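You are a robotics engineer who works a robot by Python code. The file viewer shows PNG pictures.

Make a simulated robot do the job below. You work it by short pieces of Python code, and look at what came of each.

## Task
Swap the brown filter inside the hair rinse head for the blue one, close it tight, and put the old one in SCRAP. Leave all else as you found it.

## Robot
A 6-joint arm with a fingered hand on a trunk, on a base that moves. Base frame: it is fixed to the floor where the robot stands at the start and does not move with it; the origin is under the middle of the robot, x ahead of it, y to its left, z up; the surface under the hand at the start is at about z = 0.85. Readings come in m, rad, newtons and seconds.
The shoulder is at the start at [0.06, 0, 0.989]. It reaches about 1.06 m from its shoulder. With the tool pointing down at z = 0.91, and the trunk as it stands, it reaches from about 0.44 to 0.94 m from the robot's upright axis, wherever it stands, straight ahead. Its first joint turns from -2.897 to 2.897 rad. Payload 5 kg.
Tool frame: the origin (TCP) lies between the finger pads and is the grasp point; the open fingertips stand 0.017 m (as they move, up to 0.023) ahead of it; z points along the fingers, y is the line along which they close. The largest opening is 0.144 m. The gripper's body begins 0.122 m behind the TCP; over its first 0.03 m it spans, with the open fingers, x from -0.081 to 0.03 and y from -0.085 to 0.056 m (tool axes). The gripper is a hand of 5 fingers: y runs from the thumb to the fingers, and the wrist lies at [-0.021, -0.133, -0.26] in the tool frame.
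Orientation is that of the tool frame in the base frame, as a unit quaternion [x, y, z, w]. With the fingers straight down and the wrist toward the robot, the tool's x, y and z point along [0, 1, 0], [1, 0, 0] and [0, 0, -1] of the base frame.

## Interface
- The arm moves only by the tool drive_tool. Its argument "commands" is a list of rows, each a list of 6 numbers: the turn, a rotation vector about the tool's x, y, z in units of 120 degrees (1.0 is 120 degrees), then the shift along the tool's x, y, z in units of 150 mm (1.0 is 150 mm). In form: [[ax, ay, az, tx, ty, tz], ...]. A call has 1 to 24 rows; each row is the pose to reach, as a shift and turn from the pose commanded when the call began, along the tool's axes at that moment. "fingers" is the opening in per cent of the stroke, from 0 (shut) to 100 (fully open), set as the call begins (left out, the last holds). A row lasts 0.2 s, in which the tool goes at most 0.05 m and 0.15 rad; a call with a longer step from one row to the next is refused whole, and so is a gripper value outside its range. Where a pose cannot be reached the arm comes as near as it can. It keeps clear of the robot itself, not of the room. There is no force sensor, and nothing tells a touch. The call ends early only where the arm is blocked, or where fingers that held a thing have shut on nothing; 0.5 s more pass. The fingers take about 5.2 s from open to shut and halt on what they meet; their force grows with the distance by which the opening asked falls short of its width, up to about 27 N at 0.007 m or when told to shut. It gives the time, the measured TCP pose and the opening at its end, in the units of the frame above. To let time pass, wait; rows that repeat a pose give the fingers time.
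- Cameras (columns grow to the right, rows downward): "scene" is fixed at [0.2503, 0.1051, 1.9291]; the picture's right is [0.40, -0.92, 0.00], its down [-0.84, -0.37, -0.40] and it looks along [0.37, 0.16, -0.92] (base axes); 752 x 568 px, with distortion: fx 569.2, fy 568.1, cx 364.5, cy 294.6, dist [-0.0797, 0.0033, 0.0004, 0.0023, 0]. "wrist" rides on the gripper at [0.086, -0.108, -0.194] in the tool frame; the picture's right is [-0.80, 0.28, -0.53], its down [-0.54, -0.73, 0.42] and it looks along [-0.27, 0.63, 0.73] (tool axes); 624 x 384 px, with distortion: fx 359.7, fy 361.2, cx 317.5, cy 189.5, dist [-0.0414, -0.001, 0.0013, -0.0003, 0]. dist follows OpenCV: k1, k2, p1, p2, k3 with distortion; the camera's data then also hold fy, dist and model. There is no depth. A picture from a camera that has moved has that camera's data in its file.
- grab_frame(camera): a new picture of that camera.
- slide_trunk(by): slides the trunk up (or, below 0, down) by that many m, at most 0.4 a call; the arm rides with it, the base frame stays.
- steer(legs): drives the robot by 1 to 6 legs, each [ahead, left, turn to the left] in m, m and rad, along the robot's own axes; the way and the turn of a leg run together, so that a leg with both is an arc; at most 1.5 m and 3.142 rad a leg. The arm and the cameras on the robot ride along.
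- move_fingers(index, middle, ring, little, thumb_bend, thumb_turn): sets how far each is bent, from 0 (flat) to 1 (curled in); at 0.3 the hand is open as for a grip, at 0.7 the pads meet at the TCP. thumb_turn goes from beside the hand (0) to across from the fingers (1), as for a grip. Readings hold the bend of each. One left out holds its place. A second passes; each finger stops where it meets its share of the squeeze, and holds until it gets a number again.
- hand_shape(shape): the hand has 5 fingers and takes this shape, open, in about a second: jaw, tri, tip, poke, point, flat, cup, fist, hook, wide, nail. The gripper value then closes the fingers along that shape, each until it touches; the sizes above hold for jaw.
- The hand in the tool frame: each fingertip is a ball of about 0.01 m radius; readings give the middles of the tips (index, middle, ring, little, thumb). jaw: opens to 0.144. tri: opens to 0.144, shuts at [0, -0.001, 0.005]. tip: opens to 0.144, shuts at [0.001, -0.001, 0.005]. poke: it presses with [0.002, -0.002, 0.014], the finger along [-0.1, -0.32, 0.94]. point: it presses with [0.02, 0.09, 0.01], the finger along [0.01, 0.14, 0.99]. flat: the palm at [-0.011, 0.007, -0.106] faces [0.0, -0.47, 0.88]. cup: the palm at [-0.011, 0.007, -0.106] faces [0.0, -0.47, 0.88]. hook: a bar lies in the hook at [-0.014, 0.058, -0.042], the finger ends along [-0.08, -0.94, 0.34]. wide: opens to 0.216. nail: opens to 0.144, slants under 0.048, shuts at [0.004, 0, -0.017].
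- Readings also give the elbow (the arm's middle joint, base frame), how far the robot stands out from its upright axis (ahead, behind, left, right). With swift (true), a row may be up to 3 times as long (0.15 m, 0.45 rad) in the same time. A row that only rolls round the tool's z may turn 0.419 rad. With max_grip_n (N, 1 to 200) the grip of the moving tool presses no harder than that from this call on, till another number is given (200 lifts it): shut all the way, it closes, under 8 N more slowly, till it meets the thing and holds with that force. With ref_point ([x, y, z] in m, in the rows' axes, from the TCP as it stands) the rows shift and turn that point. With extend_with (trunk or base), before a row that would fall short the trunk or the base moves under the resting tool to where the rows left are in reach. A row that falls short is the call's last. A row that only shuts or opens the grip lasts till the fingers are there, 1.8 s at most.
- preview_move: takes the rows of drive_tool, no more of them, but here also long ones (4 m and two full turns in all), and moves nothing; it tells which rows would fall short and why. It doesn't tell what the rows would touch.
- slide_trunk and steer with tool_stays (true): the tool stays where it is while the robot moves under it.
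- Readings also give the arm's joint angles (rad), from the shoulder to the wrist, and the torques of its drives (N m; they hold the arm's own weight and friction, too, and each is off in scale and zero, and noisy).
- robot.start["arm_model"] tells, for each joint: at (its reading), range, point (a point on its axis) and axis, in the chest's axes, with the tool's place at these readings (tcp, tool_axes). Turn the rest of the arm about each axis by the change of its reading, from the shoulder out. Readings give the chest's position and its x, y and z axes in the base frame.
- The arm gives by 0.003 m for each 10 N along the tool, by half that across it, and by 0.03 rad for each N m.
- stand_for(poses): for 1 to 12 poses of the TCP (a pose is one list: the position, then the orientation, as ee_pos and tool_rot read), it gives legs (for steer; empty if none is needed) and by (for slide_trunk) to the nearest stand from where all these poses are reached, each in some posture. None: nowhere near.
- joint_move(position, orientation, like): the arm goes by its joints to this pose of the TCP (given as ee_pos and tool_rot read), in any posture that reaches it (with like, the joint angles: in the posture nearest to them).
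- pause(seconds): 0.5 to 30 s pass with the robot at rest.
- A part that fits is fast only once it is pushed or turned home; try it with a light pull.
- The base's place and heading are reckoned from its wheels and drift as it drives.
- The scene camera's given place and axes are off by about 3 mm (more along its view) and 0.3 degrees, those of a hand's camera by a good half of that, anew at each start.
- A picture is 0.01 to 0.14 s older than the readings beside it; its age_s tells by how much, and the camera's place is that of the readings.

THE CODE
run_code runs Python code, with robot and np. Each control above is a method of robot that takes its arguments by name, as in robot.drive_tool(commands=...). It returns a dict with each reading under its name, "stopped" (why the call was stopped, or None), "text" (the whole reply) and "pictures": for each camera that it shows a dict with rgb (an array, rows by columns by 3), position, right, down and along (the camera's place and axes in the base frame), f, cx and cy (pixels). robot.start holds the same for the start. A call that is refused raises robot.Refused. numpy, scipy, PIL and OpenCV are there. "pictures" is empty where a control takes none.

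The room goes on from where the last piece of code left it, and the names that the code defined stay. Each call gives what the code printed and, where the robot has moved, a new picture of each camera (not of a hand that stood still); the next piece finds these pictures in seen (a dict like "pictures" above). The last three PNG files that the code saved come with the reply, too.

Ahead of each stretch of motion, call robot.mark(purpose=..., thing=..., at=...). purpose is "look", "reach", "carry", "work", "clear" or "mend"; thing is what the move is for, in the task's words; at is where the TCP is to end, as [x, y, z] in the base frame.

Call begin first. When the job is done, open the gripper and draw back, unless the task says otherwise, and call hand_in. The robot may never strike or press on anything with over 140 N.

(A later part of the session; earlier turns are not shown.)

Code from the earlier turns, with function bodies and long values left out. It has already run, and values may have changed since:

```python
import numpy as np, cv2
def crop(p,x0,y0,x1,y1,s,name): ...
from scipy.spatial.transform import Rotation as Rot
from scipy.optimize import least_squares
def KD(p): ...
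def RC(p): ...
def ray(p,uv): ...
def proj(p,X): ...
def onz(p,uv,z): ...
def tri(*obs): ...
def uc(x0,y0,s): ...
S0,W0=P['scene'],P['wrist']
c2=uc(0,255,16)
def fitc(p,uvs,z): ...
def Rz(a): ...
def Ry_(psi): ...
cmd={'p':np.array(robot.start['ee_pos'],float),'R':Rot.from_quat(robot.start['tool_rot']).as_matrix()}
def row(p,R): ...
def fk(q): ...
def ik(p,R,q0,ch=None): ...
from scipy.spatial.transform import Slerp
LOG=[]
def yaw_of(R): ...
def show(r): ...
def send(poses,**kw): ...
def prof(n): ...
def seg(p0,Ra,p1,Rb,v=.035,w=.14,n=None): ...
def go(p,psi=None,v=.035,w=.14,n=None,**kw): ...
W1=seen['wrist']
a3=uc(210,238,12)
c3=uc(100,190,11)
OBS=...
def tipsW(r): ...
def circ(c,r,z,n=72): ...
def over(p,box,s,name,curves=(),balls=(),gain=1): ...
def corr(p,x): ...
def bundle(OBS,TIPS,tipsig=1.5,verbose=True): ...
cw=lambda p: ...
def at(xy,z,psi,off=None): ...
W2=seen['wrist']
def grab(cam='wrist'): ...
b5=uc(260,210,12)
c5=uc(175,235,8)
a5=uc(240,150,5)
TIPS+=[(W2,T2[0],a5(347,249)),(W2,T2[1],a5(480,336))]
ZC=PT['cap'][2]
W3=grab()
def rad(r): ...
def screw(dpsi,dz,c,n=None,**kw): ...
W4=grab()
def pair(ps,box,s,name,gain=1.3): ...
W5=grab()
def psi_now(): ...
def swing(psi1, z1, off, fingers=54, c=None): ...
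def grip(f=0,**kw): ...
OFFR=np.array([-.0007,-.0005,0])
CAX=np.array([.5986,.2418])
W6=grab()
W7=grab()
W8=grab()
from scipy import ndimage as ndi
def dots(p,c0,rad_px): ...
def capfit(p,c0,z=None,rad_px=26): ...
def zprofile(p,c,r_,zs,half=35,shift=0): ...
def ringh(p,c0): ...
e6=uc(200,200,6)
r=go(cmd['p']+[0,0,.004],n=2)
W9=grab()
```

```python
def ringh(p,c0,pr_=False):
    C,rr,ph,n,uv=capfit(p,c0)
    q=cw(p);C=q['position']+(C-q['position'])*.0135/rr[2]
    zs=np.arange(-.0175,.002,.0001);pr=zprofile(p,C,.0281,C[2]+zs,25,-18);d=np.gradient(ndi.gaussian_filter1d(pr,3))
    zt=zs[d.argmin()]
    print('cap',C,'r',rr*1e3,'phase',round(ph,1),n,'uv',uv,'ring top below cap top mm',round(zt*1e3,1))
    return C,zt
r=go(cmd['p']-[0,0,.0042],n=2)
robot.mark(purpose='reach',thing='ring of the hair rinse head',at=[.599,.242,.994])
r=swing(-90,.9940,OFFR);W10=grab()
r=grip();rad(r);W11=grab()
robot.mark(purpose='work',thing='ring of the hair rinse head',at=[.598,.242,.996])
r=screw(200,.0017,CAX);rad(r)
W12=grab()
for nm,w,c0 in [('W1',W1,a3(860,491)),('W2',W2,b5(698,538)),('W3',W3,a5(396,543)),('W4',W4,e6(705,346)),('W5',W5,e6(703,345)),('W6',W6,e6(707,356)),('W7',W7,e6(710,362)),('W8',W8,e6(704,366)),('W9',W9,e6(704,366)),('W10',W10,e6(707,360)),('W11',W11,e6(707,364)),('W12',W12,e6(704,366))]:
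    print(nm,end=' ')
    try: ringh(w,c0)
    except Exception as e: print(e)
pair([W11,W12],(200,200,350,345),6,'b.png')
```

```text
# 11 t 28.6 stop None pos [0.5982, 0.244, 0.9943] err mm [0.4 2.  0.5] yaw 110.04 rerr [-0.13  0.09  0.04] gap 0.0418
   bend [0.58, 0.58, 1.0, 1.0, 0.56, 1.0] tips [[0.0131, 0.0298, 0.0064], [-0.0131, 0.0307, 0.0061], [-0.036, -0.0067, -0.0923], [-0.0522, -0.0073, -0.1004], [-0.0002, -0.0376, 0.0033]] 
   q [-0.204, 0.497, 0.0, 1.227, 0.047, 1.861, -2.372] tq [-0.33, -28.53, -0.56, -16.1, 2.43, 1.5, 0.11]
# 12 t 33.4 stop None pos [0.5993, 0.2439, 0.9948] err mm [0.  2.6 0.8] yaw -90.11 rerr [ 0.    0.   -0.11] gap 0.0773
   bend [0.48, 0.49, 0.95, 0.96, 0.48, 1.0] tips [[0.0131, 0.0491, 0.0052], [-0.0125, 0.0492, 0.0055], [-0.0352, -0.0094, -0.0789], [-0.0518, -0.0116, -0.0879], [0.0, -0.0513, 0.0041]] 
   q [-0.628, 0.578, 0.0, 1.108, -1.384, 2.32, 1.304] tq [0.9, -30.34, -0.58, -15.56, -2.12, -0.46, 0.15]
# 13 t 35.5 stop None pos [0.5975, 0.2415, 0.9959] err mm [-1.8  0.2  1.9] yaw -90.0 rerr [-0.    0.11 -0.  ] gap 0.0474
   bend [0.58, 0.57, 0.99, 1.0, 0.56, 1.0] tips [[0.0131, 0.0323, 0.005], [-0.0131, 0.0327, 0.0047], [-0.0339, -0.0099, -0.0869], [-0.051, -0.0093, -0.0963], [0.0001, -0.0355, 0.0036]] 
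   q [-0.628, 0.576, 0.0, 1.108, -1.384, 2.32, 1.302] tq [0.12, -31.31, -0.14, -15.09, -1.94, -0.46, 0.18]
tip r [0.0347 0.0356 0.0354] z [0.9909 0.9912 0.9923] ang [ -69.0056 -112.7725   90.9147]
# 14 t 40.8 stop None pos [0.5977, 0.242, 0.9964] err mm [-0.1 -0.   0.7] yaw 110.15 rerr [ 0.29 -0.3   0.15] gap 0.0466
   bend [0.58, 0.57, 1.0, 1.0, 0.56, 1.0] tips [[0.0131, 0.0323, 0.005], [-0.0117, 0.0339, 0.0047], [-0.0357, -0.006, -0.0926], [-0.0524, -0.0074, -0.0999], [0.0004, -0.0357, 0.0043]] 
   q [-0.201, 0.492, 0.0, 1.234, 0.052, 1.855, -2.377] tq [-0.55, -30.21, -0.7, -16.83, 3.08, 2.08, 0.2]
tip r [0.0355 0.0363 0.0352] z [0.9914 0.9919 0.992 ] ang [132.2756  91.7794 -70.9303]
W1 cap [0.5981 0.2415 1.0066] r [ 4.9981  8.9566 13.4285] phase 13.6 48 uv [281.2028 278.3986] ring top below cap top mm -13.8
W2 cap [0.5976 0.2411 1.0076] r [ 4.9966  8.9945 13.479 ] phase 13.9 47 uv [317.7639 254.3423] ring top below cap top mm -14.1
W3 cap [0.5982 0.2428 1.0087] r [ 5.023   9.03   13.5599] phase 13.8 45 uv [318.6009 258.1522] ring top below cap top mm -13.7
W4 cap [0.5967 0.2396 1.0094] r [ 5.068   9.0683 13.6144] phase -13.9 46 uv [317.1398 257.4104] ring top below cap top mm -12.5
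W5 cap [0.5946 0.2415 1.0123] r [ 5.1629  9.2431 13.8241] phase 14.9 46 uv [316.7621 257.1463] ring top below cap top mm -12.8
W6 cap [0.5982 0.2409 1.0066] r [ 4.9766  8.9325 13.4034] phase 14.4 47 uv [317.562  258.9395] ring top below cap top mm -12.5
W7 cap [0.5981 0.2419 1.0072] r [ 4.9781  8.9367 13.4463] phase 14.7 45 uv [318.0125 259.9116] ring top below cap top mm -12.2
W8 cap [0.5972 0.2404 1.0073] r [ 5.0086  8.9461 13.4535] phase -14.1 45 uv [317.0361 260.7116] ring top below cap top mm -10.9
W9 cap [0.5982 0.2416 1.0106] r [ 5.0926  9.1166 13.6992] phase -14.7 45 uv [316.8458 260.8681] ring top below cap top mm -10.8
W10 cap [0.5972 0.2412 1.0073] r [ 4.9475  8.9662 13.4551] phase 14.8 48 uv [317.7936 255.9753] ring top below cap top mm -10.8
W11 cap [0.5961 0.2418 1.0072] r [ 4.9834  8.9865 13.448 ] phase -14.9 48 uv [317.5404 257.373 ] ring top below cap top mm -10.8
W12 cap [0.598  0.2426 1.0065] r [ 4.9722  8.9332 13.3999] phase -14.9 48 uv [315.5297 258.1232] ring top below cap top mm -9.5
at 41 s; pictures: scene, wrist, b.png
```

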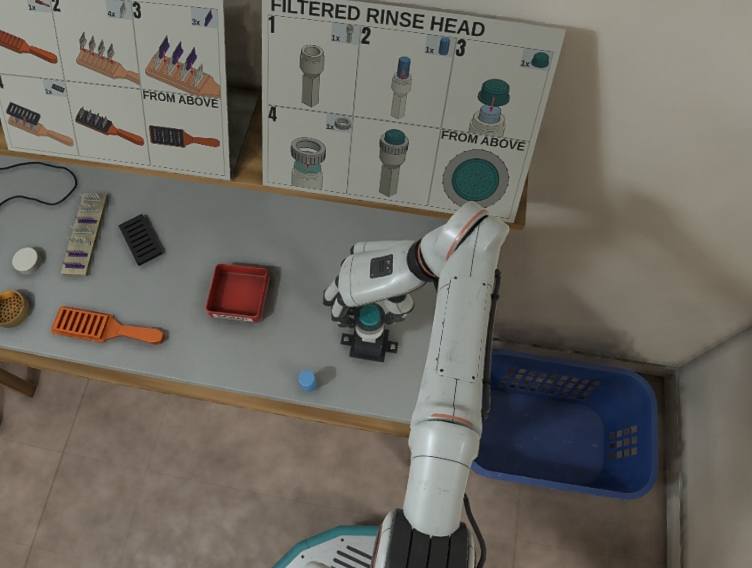

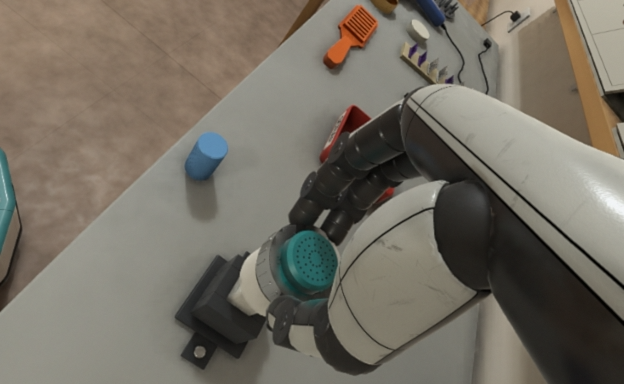

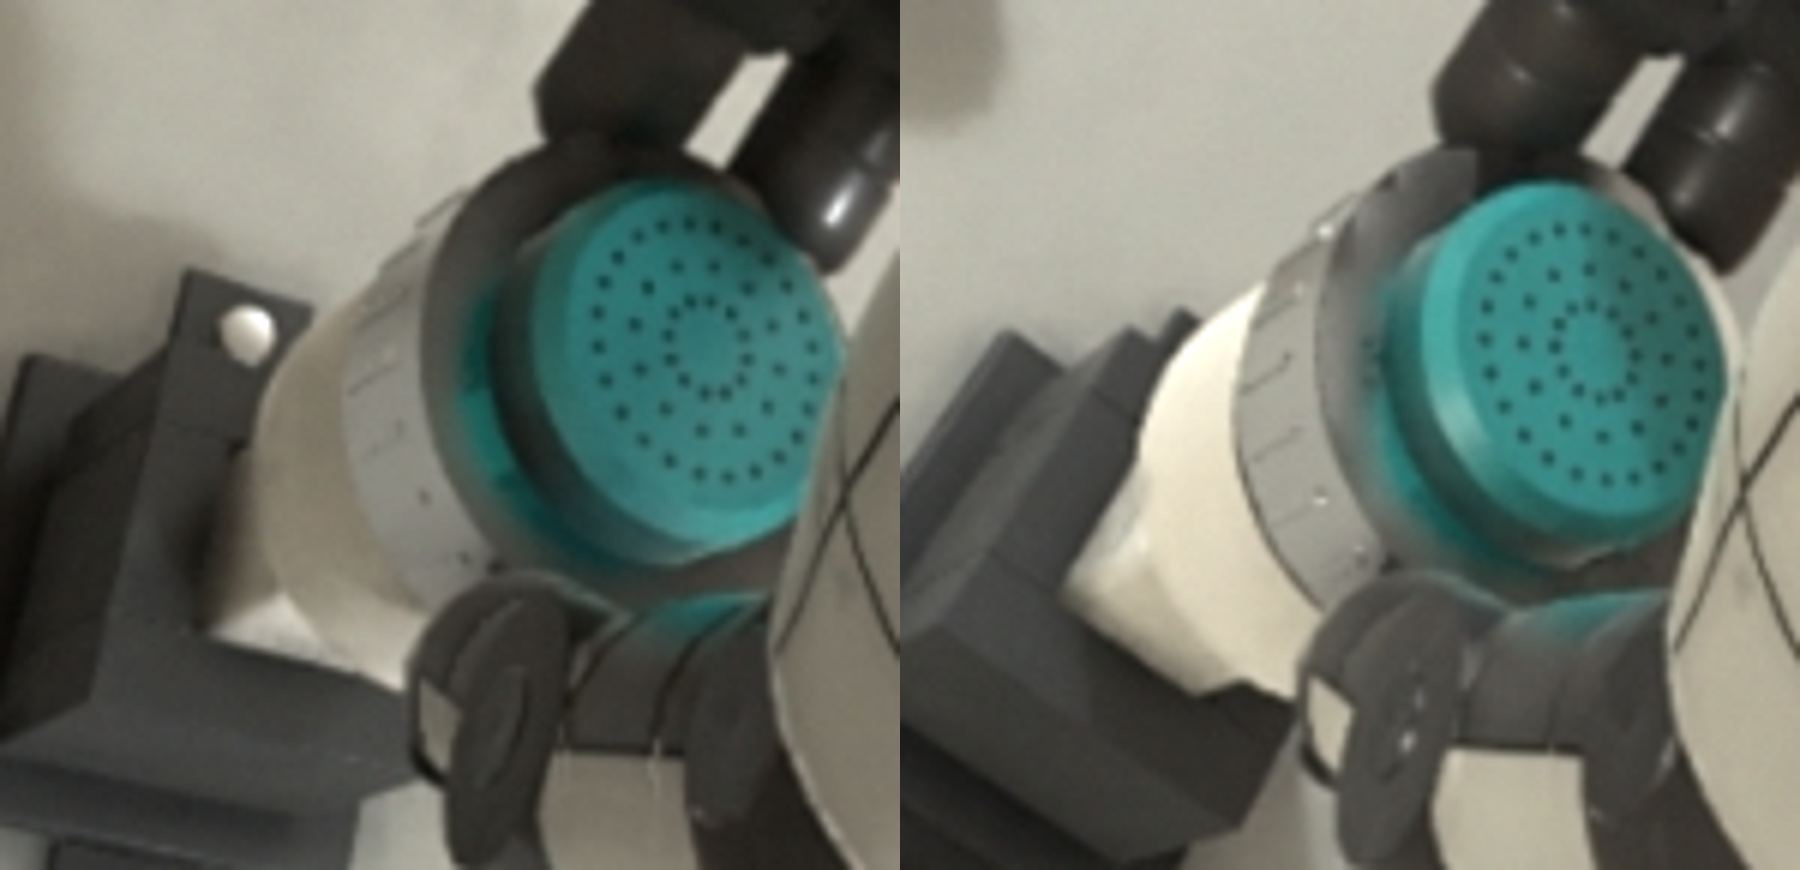

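```python
P12=(cmd['p'].copy(),cmd['R'].copy())
r=go(cmd['p']+[0,0,.004],n=2)
W13=grab();rad(r)
ringh(W13,e6(690,355))
pair([W12,W13],(200,200,350,345),6,'b.png')
```

```text
# 15 t 41.6 stop None pos [0.5969, 0.2408, 1.0005] err mm [-0.9 -1.2  0.8] yaw 109.92 rerr [-0.11 -0.02 -0.08] gap 0.0468
   bend [0.58, 0.57, 1.0, 1.0, 0.56, 1.0] tips [[0.0118, 0.032, 0.005], [-0.0117, 0.0339, 0.0047], [-0.0357, -0.006, -0.0926], [-0.0524, -0.0074, -0.0999], [0.0004, -0.0357, 0.0043]] 
   q [-0.202, 0.489, 0.0, 1.227, 0.044, 1.866, -2.37] tq [-0.98, -30.29, -0.51, -17.05, 3.19, 2.31, 0.26]
tip r [0.0343 0.0351 0.0361] z [0.9954 0.9957 0.9963] ang [132.6345  92.9532 -73.025 ]
cap [0.597  0.2421 1.0111] r [ 5.1016  9.1347 13.732 ] phase -15.0 48 uv [315.3643 258.1767] ring top below cap top mm -9.3
at 42 s; pictures: scene, wrist, b.png
```

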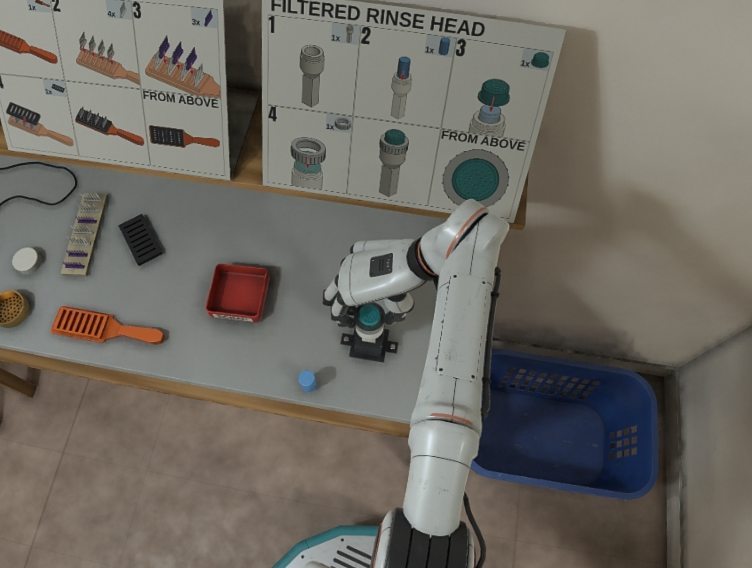

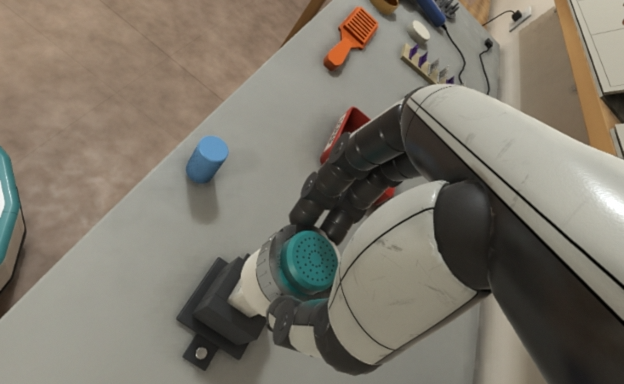

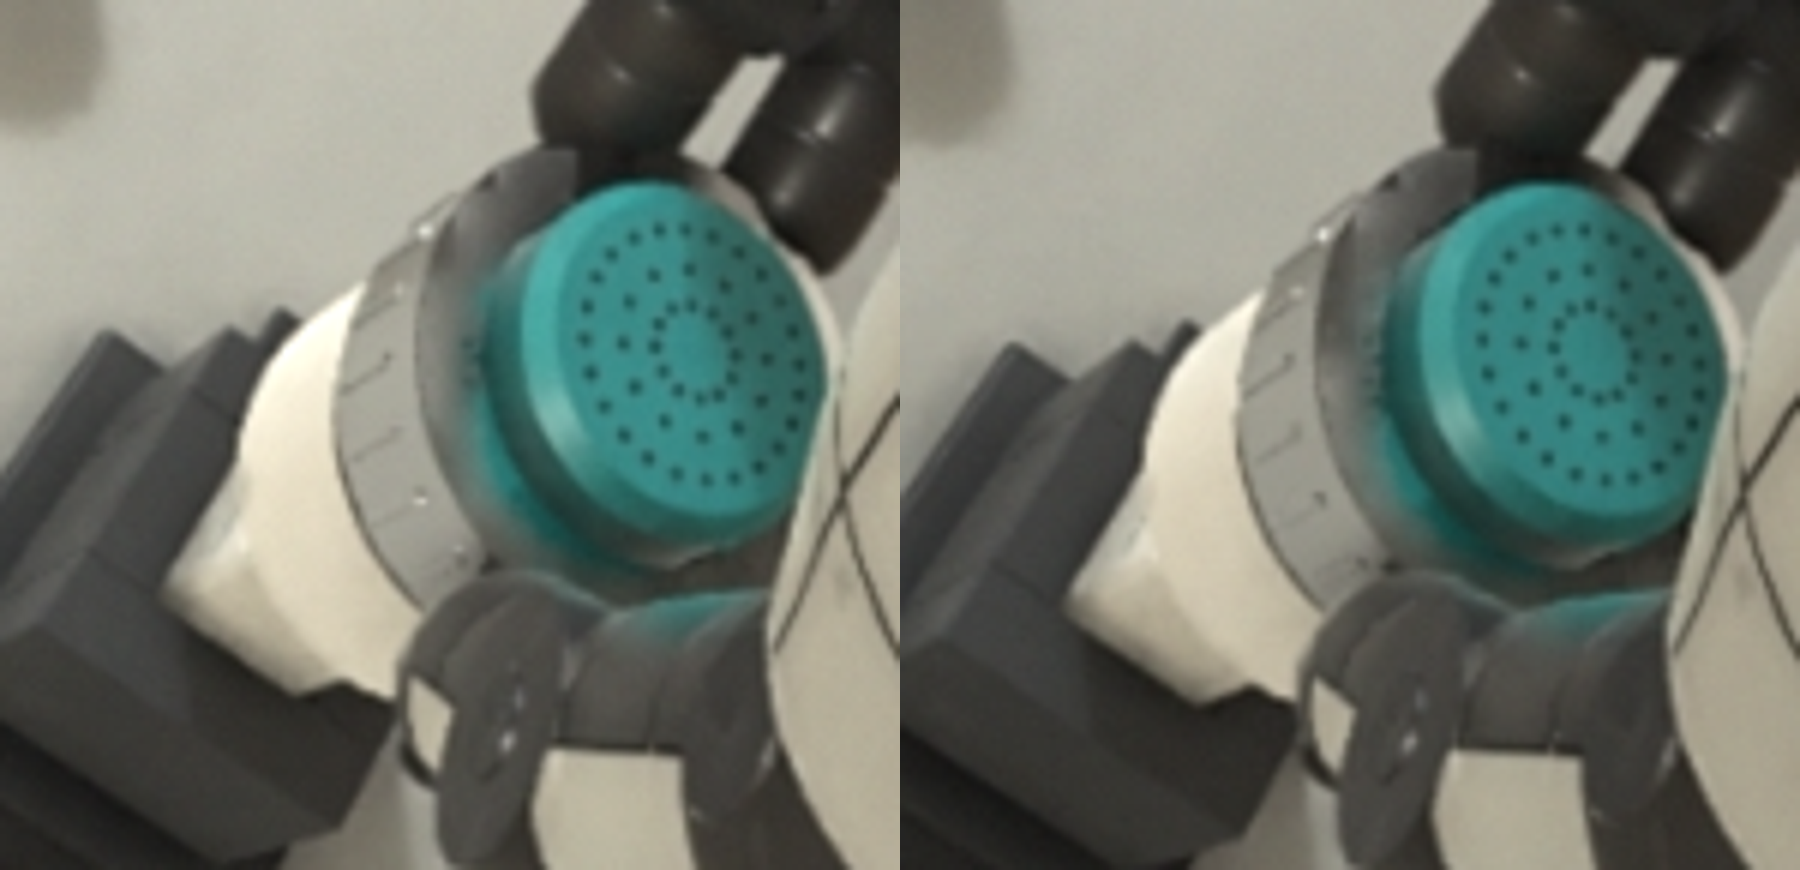

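```python
r=go(cmd['p']-[0,0,.004],n=2)
robot.mark(purpose='reach',thing='ring of the hair rinse head',at=[.599,.242,.995])
r=swing(-90,.9952,OFFR);W14=grab()
r=grip();rad(r);W15=grab()
robot.mark(purpose='work',thing='ring of the hair rinse head',at=[.598,.242,1.001])
r=screw(200,.0017,CAX);rad(r)
W16=grab();P16=(cmd['p'].copy(),cmd['R'].copy())
r=go(cmd['p']+[0,0,.004],n=2)
W17=grab()
for w in (W14,W15,W16,W17):
    try: ringh(w,e6(700,360))
    except Exception as e: print(e)
pair([W16,W17],(200,200,350,345),6,'b.png')
```

```text
# 16 t 42.3 stop None pos [0.5958, 0.2415, 0.9972] err mm [-2.  -0.5  1.5] yaw 109.92 rerr [ 0.    0.   -0.08] gap 0.0469
   bend [0.58, 0.57, 1.0, 1.0, 0.56, 1.0] tips [[0.0118, 0.032, 0.005], [-0.0117, 0.0339, 0.0047], [-0.0357, -0.006, -0.0926], [-0.0524, -0.0074, -0.0999], [0.0004, -0.0357, 0.0043]] 
   q [-0.201, 0.492, 0.0, 1.234, 0.049, 1.859, -2.37] tq [0.23, -29.51, -0.12, -15.93, 2.93, 1.98, 0.3]
# 17 t 47.2 stop None pos [0.5985, 0.241, 0.9956] err mm [-0.8 -0.3  0.4] yaw -90.23 rerr [ 0.23  0.11 -0.23] gap 0.0776
   bend [0.48, 0.48, 0.95, 0.96, 0.48, 1.0] tips [[0.0137, 0.0484, 0.0064], [-0.0125, 0.0493, 0.0055], [-0.035, -0.0098, -0.079], [-0.0517, -0.0123, -0.088], [0.0001, -0.0517, 0.0045]] 
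   q [-0.625, 0.576, 0.0, 1.105, -1.381, 2.321, 1.299] tq [-0.02, -29.98, -0.35, -15.39, -2.15, -0.5, 0.08]
# 18 t 49.1 stop None pos [0.5993, 0.2424, 0.9956] err mm [0.  1.1 0.4] yaw -89.89 rerr [0.11 0.23 0.11] gap 0.0477
   bend [0.58, 0.57, 0.98, 1.0, 0.55, 1.0] tips [[0.0134, 0.0325, 0.006], [-0.0111, 0.0329, 0.0049], [-0.036, -0.0099, -0.0857], [-0.0504, -0.0098, -0.094], [-0.0006, -0.0358, 0.0035]] 
   q [-0.625, 0.578, 0.0, 1.105, -1.381, 2.321, 1.297] tq [0.18, -31.85, -0.49, -15.74, -2.16, -0.49, 0.19]
tip r [0.0349 0.0336 0.0366] z [0.9895 0.9907 0.9922] ang [ -65.2668 -107.1558   89.2857]
# 19 t 54.5 stop None pos [0.5981, 0.2432, 0.9979] err mm [0.3 1.2 1. ] yaw 109.92 rerr [ 0.49 -0.15 -0.08] gap 0.0474
   bend [0.58, 0.57, 1.0, 1.0, 0.56, 1.0] tips [[0.0134, 0.0325, 0.006], [-0.0111, 0.0329, 0.0049], [-0.0363, -0.0062, -0.0922], [-0.0532, -0.0065, -0.1004], [-0.0006, -0.0358, 0.0035]] 
   q [-0.201, 0.492, 0.0, 1.23, 0.054, 1.859, -2.374] tq [-0.16, -29.7, -0.22, -16.54, 2.46, 1.47, 0.11]
tip r [0.0364 0.0364 0.0343] z [0.9921 0.9933 0.9941] ang [130.6262  91.2939 -68.2181]
# 20 t 55.3 stop None pos [0.5968, 0.2428, 1.0031] err mm [-1.   0.8  2.2] yaw 110.04 rerr [0.11 0.02 0.04] gap 0.0474
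   bend [0.58, 0.57, 1.0, 1.0, 0.56, 1.0] tips [[0.0134, 0.0325, 0.006], [-0.0111, 0.0329, 0.0049], [-0.0363, -0.0062, -0.0922], [-0.0532, -0.0065, -0.1004], [-0.0006, -0.0358, 0.0035]] 
   q [-0.202, 0.492, 0.0, 1.22, 0.045, 1.874, -2.372] tq [0.24, -29.62, -0.72, -16.35, 2.36, 1.79, 0.2]
cap [0.5976 0.2414 1.0077] r [ 4.9986  8.9954 13.486 ] phase 14.7 48 uv [317.4517 258.62  ] ring top below cap top mm -9.1
cap [0.5975 0.2426 1.008 ] r [ 5.011   9.0117 13.5069] phase 14.6 48 uv [317.5811 259.2802] ring top below cap top mm -9.0
cap [0.5987 0.2438 1.0063] r [ 4.9589  8.893  13.3818] phase 14.1 47 uv [315.7684 259.6564] ring top below cap top mm -7.4
cap [0.599  0.2454 1.0077] r [ 6.0858  7.6667 13.488 ] phase -3.0 19 uv [315.4742 259.6322] ring top below cap top mm -8.1
at 55 s; pictures: scene, wrist, b.png
```

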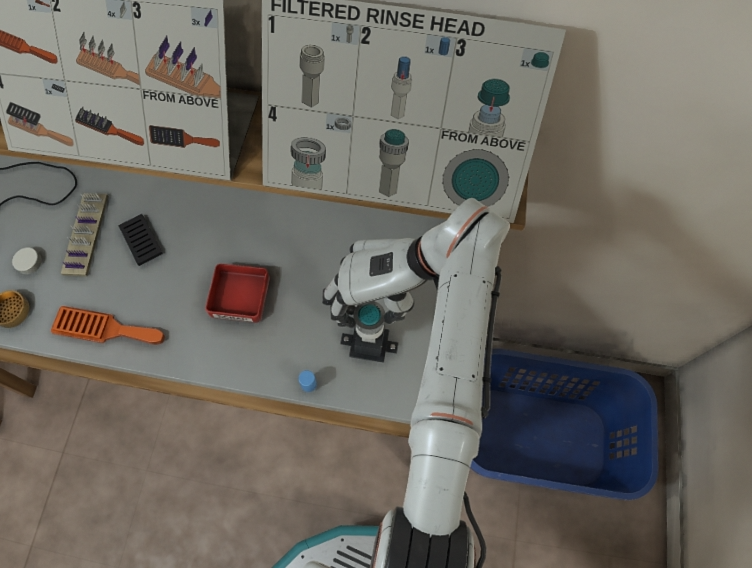

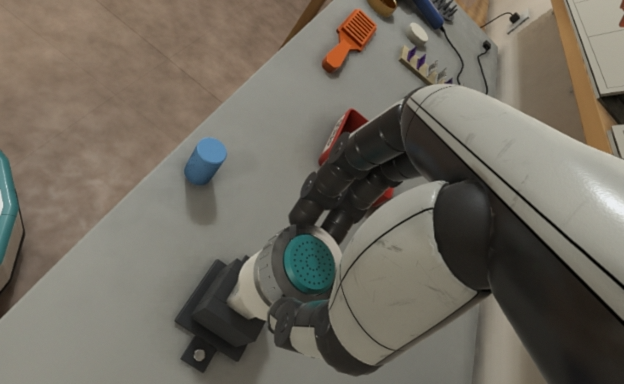

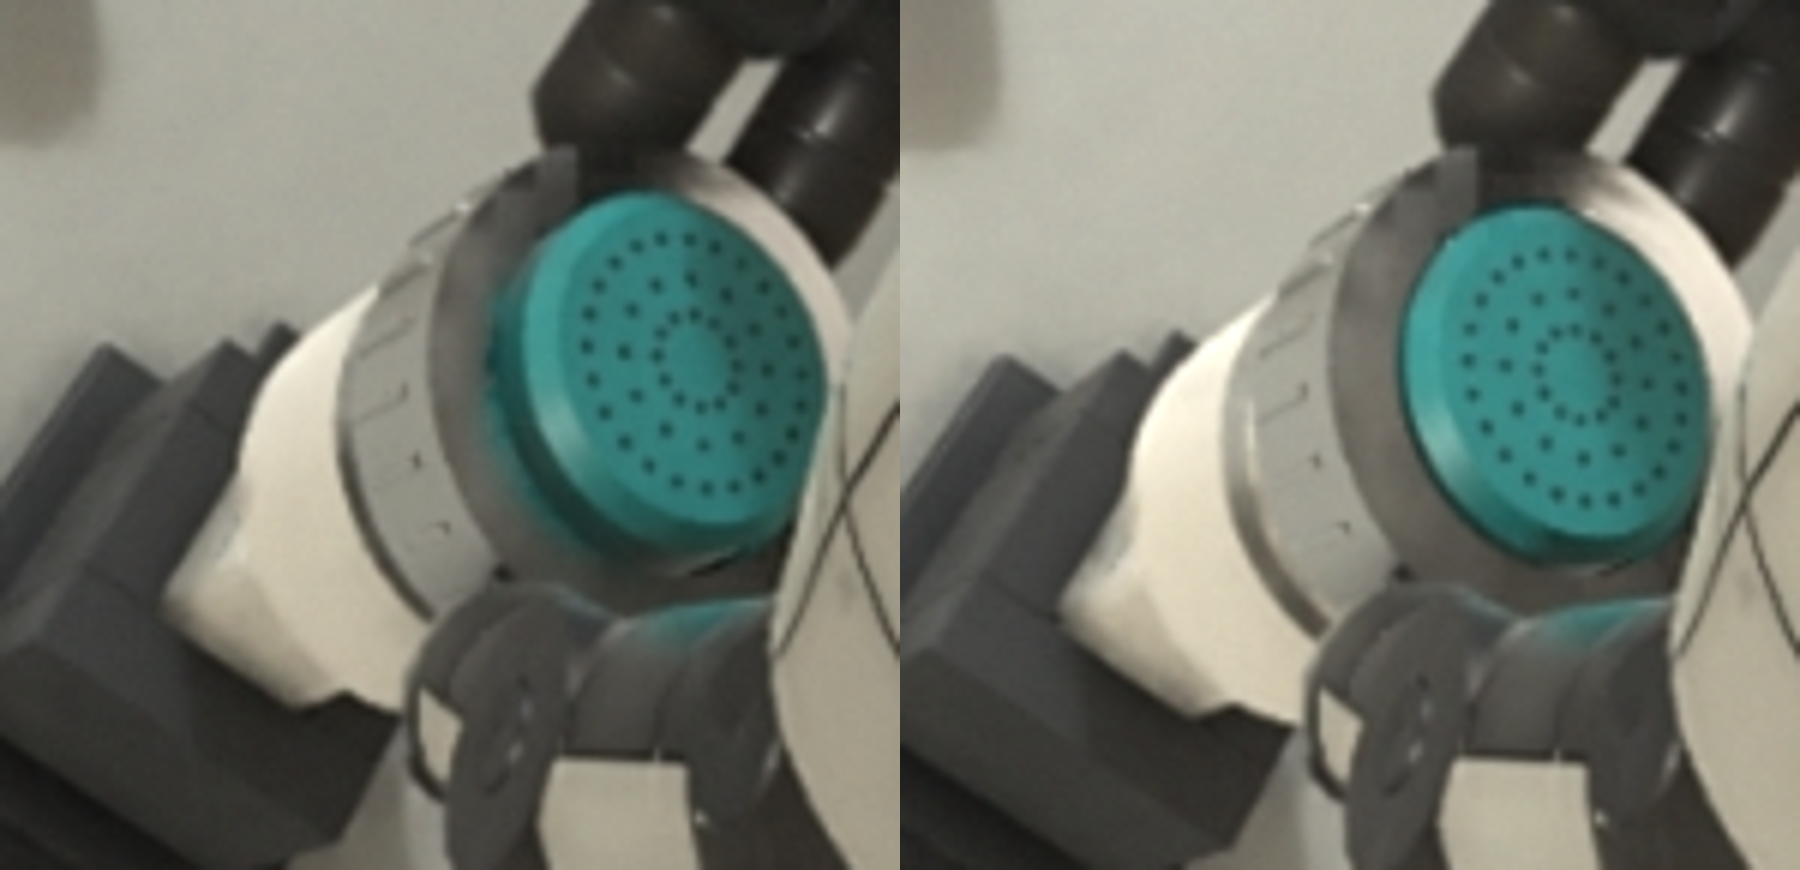

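```python
robot.mark(purpose='carry',thing='ring of the hair rinse head',at=[.70,.13,.868])
r=go(cmd['p']+[0,0,.045],n=7)
W18=grab()
crop(W18,160,200,350,384,6,'a.png')
crop(W4,165,240,275,375,8,'b.png')
crop(W4,175,120,240,190,14,'c.png')
```

```text
# 21 t 57.1 stop None pos [0.597, 0.2429, 1.0465] err mm [-0.8  0.9  0.6] yaw 110.04 rerr [0.23 0.04 0.04] gap 0.0474
   bend [0.58, 0.57, 1.0, 1.0, 0.56, 1.0] tips [[0.0116, 0.0311, 0.0054], [-0.0111, 0.0329, 0.0049], [-0.0363, -0.0062, -0.0922], [-0.0532, -0.0065, -0.1004], [-0.0006, -0.0358, 0.0035]] 
   q [-0.201, 0.496, 0.0, 1.108, -0.017, 1.998, -2.37] tq [0.66, -29.04, -0.46, -16.21, 2.38, 1.76, 0.15]
at 57 s; pictures: scene, wrist, a.png, b.png, c.png
```

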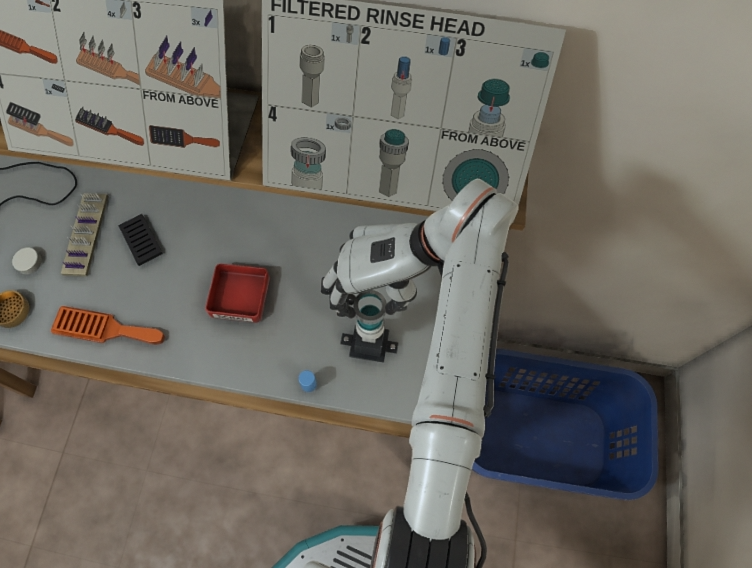

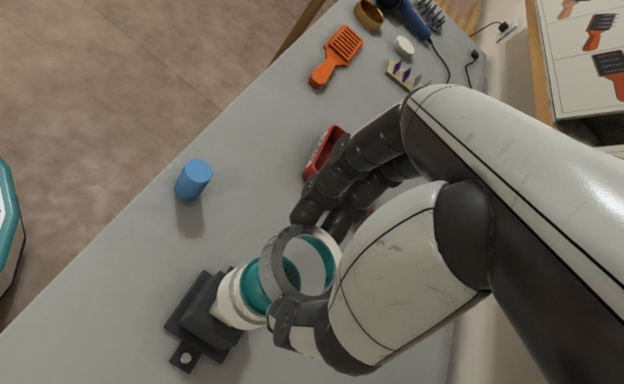

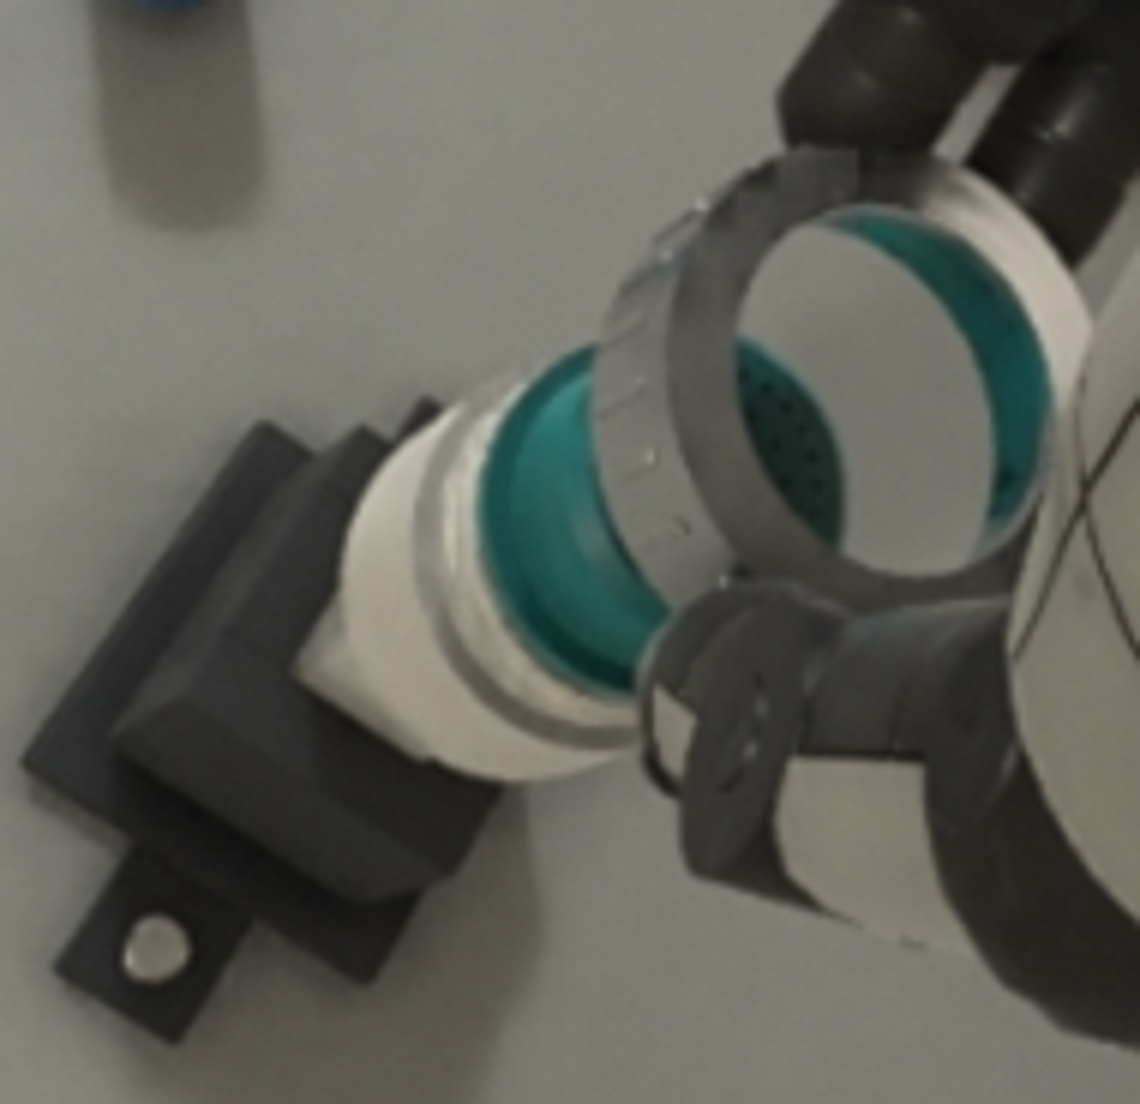

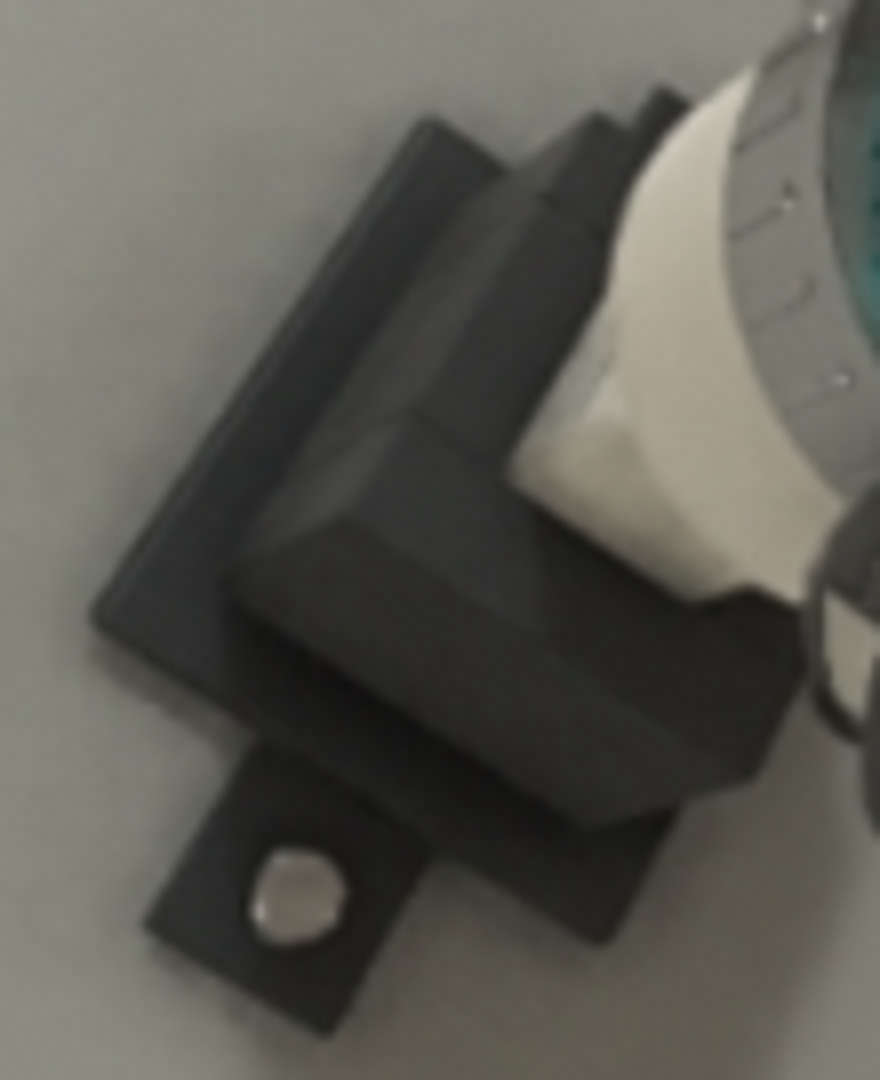

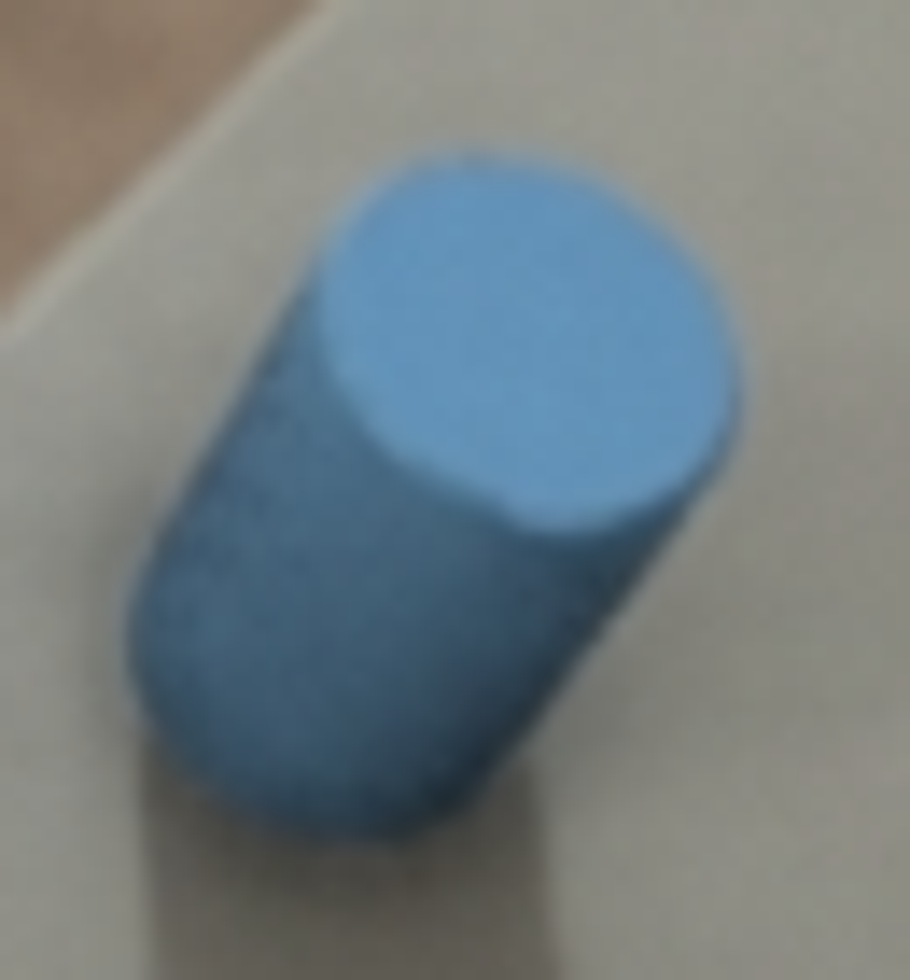

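```python
b7=uc(165,240,8);c7=uc(175,120,14);a7=uc(160,200,6)
def gray(p):
    g=cv2.cvtColor(p['rgb'],cv2.COLOR_RGB2GRAY).astype(np.float32);return g
def track(pa,uv,pb,h=6,s=9,guess=None):
    A=cv2.getRectSubPix(gray(pa),(2*h+1,2*h+1),tuple(map(float,uv)));g=uv if guess is None else guess
    c=(int(round(g[0])),int(round(g[1])))
    B=cv2.getRectSubPix(gray(pb),(2*(h+s)+1,)*2,c);m=cv2.matchTemplate(B,A,cv2.TM_CCOEFF_NORMED)
    v,u=np.unravel_index(m.argmax(),m.shape)
    if min(u,v)==0 or max(u,v)==2*s or m.max()<.9: return None
    du=(m[v,u+1]-m[v,u-1])/(2*(2*m[v,u]-m[v,u+1]-m[v,u-1]));dv=(m[v+1,u]-m[v-1,u])/(2*(2*m[v,u]-m[v+1,u]-m[v-1,u]))
    return (c[0]+u-s+du,c[1]+v-s+dv)
O={k:list(v) for k,v in OBS.items()}
F4={'screwR':b7(298,893),'tabR_near':b7(143,924),'tabR_far':b7(329,1040),'tabL_near':b7(661,85),'blue':c7(530,342)}
O['tabR_near']=[(W0,c3(1085,692)),(W2,c5(617,120))];O['blue']=[(W0,c2(395,420))]
for k,uv in F4.items():
    O[k].append((W4,uv))
    for w in (W5,W8,W9,W12,W13,W16,W17):
        t=track(W4,uv,w,h=17 if k=='blue' else 6)
        if t: O[k].append((w,t))
for k,uv in {'screwR':a7(158,947),'tabR_near':a7(52,967),'tabR_far':a7(177,1046),'tabL_near':a7(428,395)}.items(): O[k].append((W18,uv))
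for k in list(O):
    if k=='cap': continue
    for p_,uv in list(O[k]):
        if p_ is W2:
            for w in (W3,W6,W7,W10,W11,W14,W15):
                t=track(W2,uv,w)
                if t: O[k].append((w,t))
def bundle(OBS,TIPS,tipsig=1.5,verbose=True):
    keys=list(OBS);X0=np.array([tri(*OBS[k])[0] for k in keys]);views=[];per=[]
    for ki,k in enumerate(keys):
        for p,uv in OBS[k]:
            if not any(p is v for v in views): views.append(p);per.append([])
            per[[i for i,v in enumerate(views) if v is p][0]].append((ki,*uv))
    nv=len(views);per=[np.array(a) for a in per]
    def f(x):
        res=[x[:3]/[.002,.002,.003],x[3:6]/np.radians(.2)]
        dv=x[6:6+6*nv].reshape(nv,6);X=x[6+6*nv:].reshape(-1,3)
        res.append((dv/([.0009]*3+[.003]*3)).ravel())
        for v,d,a in zip(views,dv,per): res.append(((proj(corr(v,x[:6]+d),X[a[:,0].astype(int)])-a[:,1:])/.6).ravel())
        for p,Xt,uv in TIPS: res.append((proj(corr(p,x),Xt)[0]-uv)/tipsig)
        return np.concatenate(res)
    s=least_squares(f,np.r_[np.zeros(6+6*nv),X0.ravel()],x_scale=1e-3,max_nfev=8)
    cov=np.sqrt(np.diag(np.linalg.inv(s.jac.T@s.jac)))
    X=s.x[6+6*nv:].reshape(-1,3);sd=cov[6+6*nv:].reshape(-1,3)
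    print('cost',2*s.cost,len(s.fun)-len(s.x),'t mm',s.x[:3]*1e3,cov[:3]*1e3,'r deg',np.degrees(s.x[3:6]),np.degrees(cov[3:6]))
    for k,Xi,d in zip(keys,X,sd): print(k,Xi,(d*1e3).round(1),len(OBS[k]))
    dv=s.x[6:6+6*nv].reshape(nv,6);print('view sd',dv.std(0)*1e3)
    return s.x[:6],dict(zip(keys,X))
CX,PT=bundle(O,TIPS)
# camera in the tool frame
def toolcam(p,r):
    R=Rot.from_quat(r['tool_rot']).as_matrix();q=dict(p)
    q['position']=R.T@(p['position']-np.array(r['ee_pos']))
    for k in('right','down','along'): q[k]=R.T@p[k]
    return q
TC=[toolcam(w,LOG[i]) for w,i in [(W1,1),(W2,2),(W3,3),(W4,4),(W5,5),(W8,9),(W12,14),(W16,19),(W18,21)]]
for t in TC: print(t['position'],t['along'])
TCM={k:np.mean([t[k] for t in TC],0) for k in('position','right','down','along')}
def tc(p): return cw({**p,**TCM})
ro=[a7(*q) for q in [(667,370),(680,280),(730,195),(810,148),(940,158),(1020,215),(1085,310),(690,480),(740,560)]]
ri=[a7(*q) for q in [(735,340),(750,280),(795,225),(870,205),(940,228),(1010,295),(1048,390),(1040,480),(1000,545),(920,576),(840,548),(775,480),(742,410)]]
rb=[a7(*q) for q in [(597,350),(590,410),(600,490),(630,560),(668,605)]]
for z in (-.006,-.004,-.002,0): print(z,fitc(tc(W18),ro,z),fitc(tc(W18),ri,z))
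for z in (.01,.012,.014,.016): print(z,fitc(tc(W18),rb,z))
bb=[c7(*q) for q in [(125,650),(150,730),(220,800),(300,838),(380,847),(450,820)]]
bb0=[c2(*q) for q in [(220,770),(310,820),(430,835),(560,795),(670,730),(735,600)]]
for z in (.847,.85,.853): print(z,fitc(cw(W4),bb,z),fitc(cw(W0),bb0,z))
```

```text
cost 56.91647999516092 222 t mm [ 2.6477  2.2823 -0.2622] [0.8651 0.8515 1.7576] r deg [-0.1394  0.1172  0.0512] [0.1584 0.1619 0.1474]
cap [0.5976 0.241  1.0073] [0.5 0.5 1.2] 3
screwL [0.5865 0.2863 0.8579] [0.5 0.6 2.4] 10
screwR [0.6088 0.1953 0.8578] [0.4 0.5 2.1] 19
tabL_far [0.5956 0.2985 0.8535] [0.5 0.7 2.5] 10
tabL_near [0.5726 0.2927 0.8535] [0.4 0.6 2.2] 19
tabR_far [0.6226 0.1887 0.8538] [0.5 0.6 2.2] 19
baseL_near_bot [0.5557 0.2664 0.8532] [0.7 0.7 2.6] 2
baseL_far [0.6224 0.2819 0.8561] [0.5 0.6 2.6] 10
tabR_near [0.5994 0.1832 0.8543] [0.4 0.6 2.2] 18
blue [0.4724 0.3148 0.8999] [1.  0.9 1.6] 9
view sd [0.2306 0.2054 0.2436 0.8279 1.1933 1.408 ]
[ 0.0862 -0.1097 -0.1933] [-0.2669  0.6269  0.7321]
[ 0.0852 -0.106  -0.1946] [-0.2674  0.6259  0.7326]
[ 0.0859 -0.1099 -0.1945] [-0.269   0.627   0.7311]
[ 0.0851 -0.1094 -0.1937] [-0.2651  0.6251  0.7341]
[ 0.0869 -0.1082 -0.1944] [-0.2658  0.6257  0.7333]
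[ 0.0869 -0.1091 -0.1946] [-0.2662  0.6279  0.7313]
[ 0.0862 -0.1082 -0.1942] [-0.2679  0.6253  0.733 ]
[ 0.086  -0.1084 -0.194 ] [-0.2632  0.6265  0.7336]
[ 0.0858 -0.1091 -0.1954] [-0.268   0.6274  0.7311]
-0.006 (array([-0.0004, -0.0031]), np.float64(0.027538464377702097), np.float64(0.00013051559563285412)) (array([ 0.0004, -0.0029]), np.float64(0.019470677590528684), np.float64(0.00028460139182597384))
-0.004 (array([-0.0013, -0.002 ]), np.float64(0.02782998957563876), np.float64(0.0001318972480129189)) (array([-0.0005, -0.0018]), np.float64(0.01967679631453186), np.float64(0.000287614213308947))
-0.002 (array([-0.0022, -0.0008]), np.float64(0.02812151477357538), np.float64(0.00013327890039298006)) (array([-0.0014, -0.0007]), np.float64(0.01988291503853506), np.float64(0.0002906270347919133))
0 (array([-0.003 ,  0.0003]), np.float64(0.02841303997151202), np.float64(0.00013466055277303808)) (array([-0.0023,  0.0005]), np.float64(0.020089033762538254), np.float64(0.00029363985627488173))
0.01 (array([ 0.0025, -0.0055]), np.float64(0.02519085005042893), np.float64(9.098312989853458e-05))
0.012 (array([ 0.0017, -0.0045]), np.float64(0.025436702203731447), np.float64(9.187108716694752e-05))
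0.014 (array([ 0.0009, -0.0035]), np.float64(0.0256825543570342), np.float64(9.275904443535661e-05))
0.016 (array([ 0.0001, -0.0025]), np.float64(0.025928406510336763), np.float64(9.364700170377096e-05))
0.847 (array([0.47  , 0.3155]), np.float64(0.015263629700062158), np.float64(0.0001269352430249368)) (array([0.4744, 0.3164]), np.float64(0.015749517465383518), np.float64(0.00020853344007332447))
0.85 (array([0.4707, 0.3136]), np.float64(0.015129996925306572), np.float64(0.00012582392749431085)) (array([0.474 , 0.3159]), np.float64(0.015650201612058004), np.float64(0.00020721843619464912))
0.853 (array([0.4714, 0.3118]), np.float64(0.014996364150571054), np.float64(0.00012471261196366618)) (array([0.4735, 0.3153]), np.float64(0.015550885758714415), np.float64(0.0002059034323162))
at 57 s; pictures: none, as the robot has not moved
```

```python
from math import comb
def bez(ctrl,psi1,v=.04,w=.14,n=None,rot=(0,1)):
    C=np.array([cmd['p']]+[np.array(c_,float) for c_ in ctrl]);k=len(C)-1
    t=np.linspace(0,1,400);B=sum(comb(k,i)*((1-t)**(k-i)*t**i)[:,None]*C[i] for i in range(k+1))
    s=np.r_[0,np.cumsum(np.linalg.norm(np.diff(B,axis=0),axis=1))];L=s[-1]
    Rb=Ry_(psi1) if np.isscalar(psi1) else psi1;a=Rot.from_matrix(cmd['R'].T@Rb).magnitude()
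    n=n or int(np.ceil(1.5*max(L/v,a/w/(rot[1]-rot[0]))));n=min(n,24)
    tt=np.arange(1,n+1)/n;u=.15*tt+.85*(1-np.cos(np.pi*tt))/2
    sl=Slerp([0,1],Rot.from_matrix([cmd['R'],Rb]))
    return [(np.array([np.interp(x*L,s,B[:,j]) for j in range(3)]),sl(float(np.clip((x-rot[0])/(rot[1]-rot[0]),0,1))).as_matrix()) for x in u]
RING=np.array([.695,.13])
path=bez([[*RING,1.05],[*RING,1.0],[*RING,.8655]],40,rot=(0,.8),n=16)
for p_,R_ in path: print(p_,round(yaw_of(R_)))
print(robot.preview_move(commands=[row(*x) for x in path])['text'])
r=send(path)
W19=grab()
pair([W18,W19],(220,180,370,345),6,'b.png')
```

```text
[0.6011 0.2382 1.046 ] 108
[0.6074 0.231  1.0461] 106
[0.6165 0.2205 1.046 ] 101
[0.6282 0.207  1.0451] 96
[0.6419 0.1912 1.0425] 89
[0.657  0.1738 1.0369] 82
[0.6719 0.1567 1.0254] 74
[0.6835 0.1433 1.0061] 66
[0.6901 0.1357 0.9817] 58
[0.6931 0.1322 0.9566] 50
[0.6943 0.1308 0.933 ] 43
[0.6948 0.1302 0.9119] 40
[0.695  0.13   0.8941] 40
[0.695  0.13   0.8801] 40
[0.695  0.13   0.8705] 40
[0.695  0.13   0.8655] 40
every row is in reach
fingertips at the last pose, as now bent (base frame): [[0.711, 0.161, 0.861], [0.727, 0.143, 0.861], [0.713, 0.099, 0.959], [0.723, 0.085, 0.966], [0.666, 0.108, 0.862]]
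# 22 t 60.5 stop None pos [0.6937, 0.1277, 0.8668] err mm [-1.3 -2.3  1.3] yaw 40.2 rerr [0.1  0.21 0.2 ] gap 0.0469
   bend [0.58, 0.57, 1.0, 1.0, 0.56, 1.0] tips [[0.0116, 0.0311, 0.0054], [-0.0111, 0.0329, 0.0049], [-0.0363, -0.0062, -0.0922], [-0.0532, -0.0065, -0.1004], [-0.0006, -0.0358, 0.0035]] 
   q [-0.047, 0.393, 0.0, 1.705, 0.497, 0.721, -1.318] tq [1.66, -27.44, -0.6, -16.07, 1.05, -0.55, 0.11]
at 60 s; pictures: scene, wrist, b.png
```

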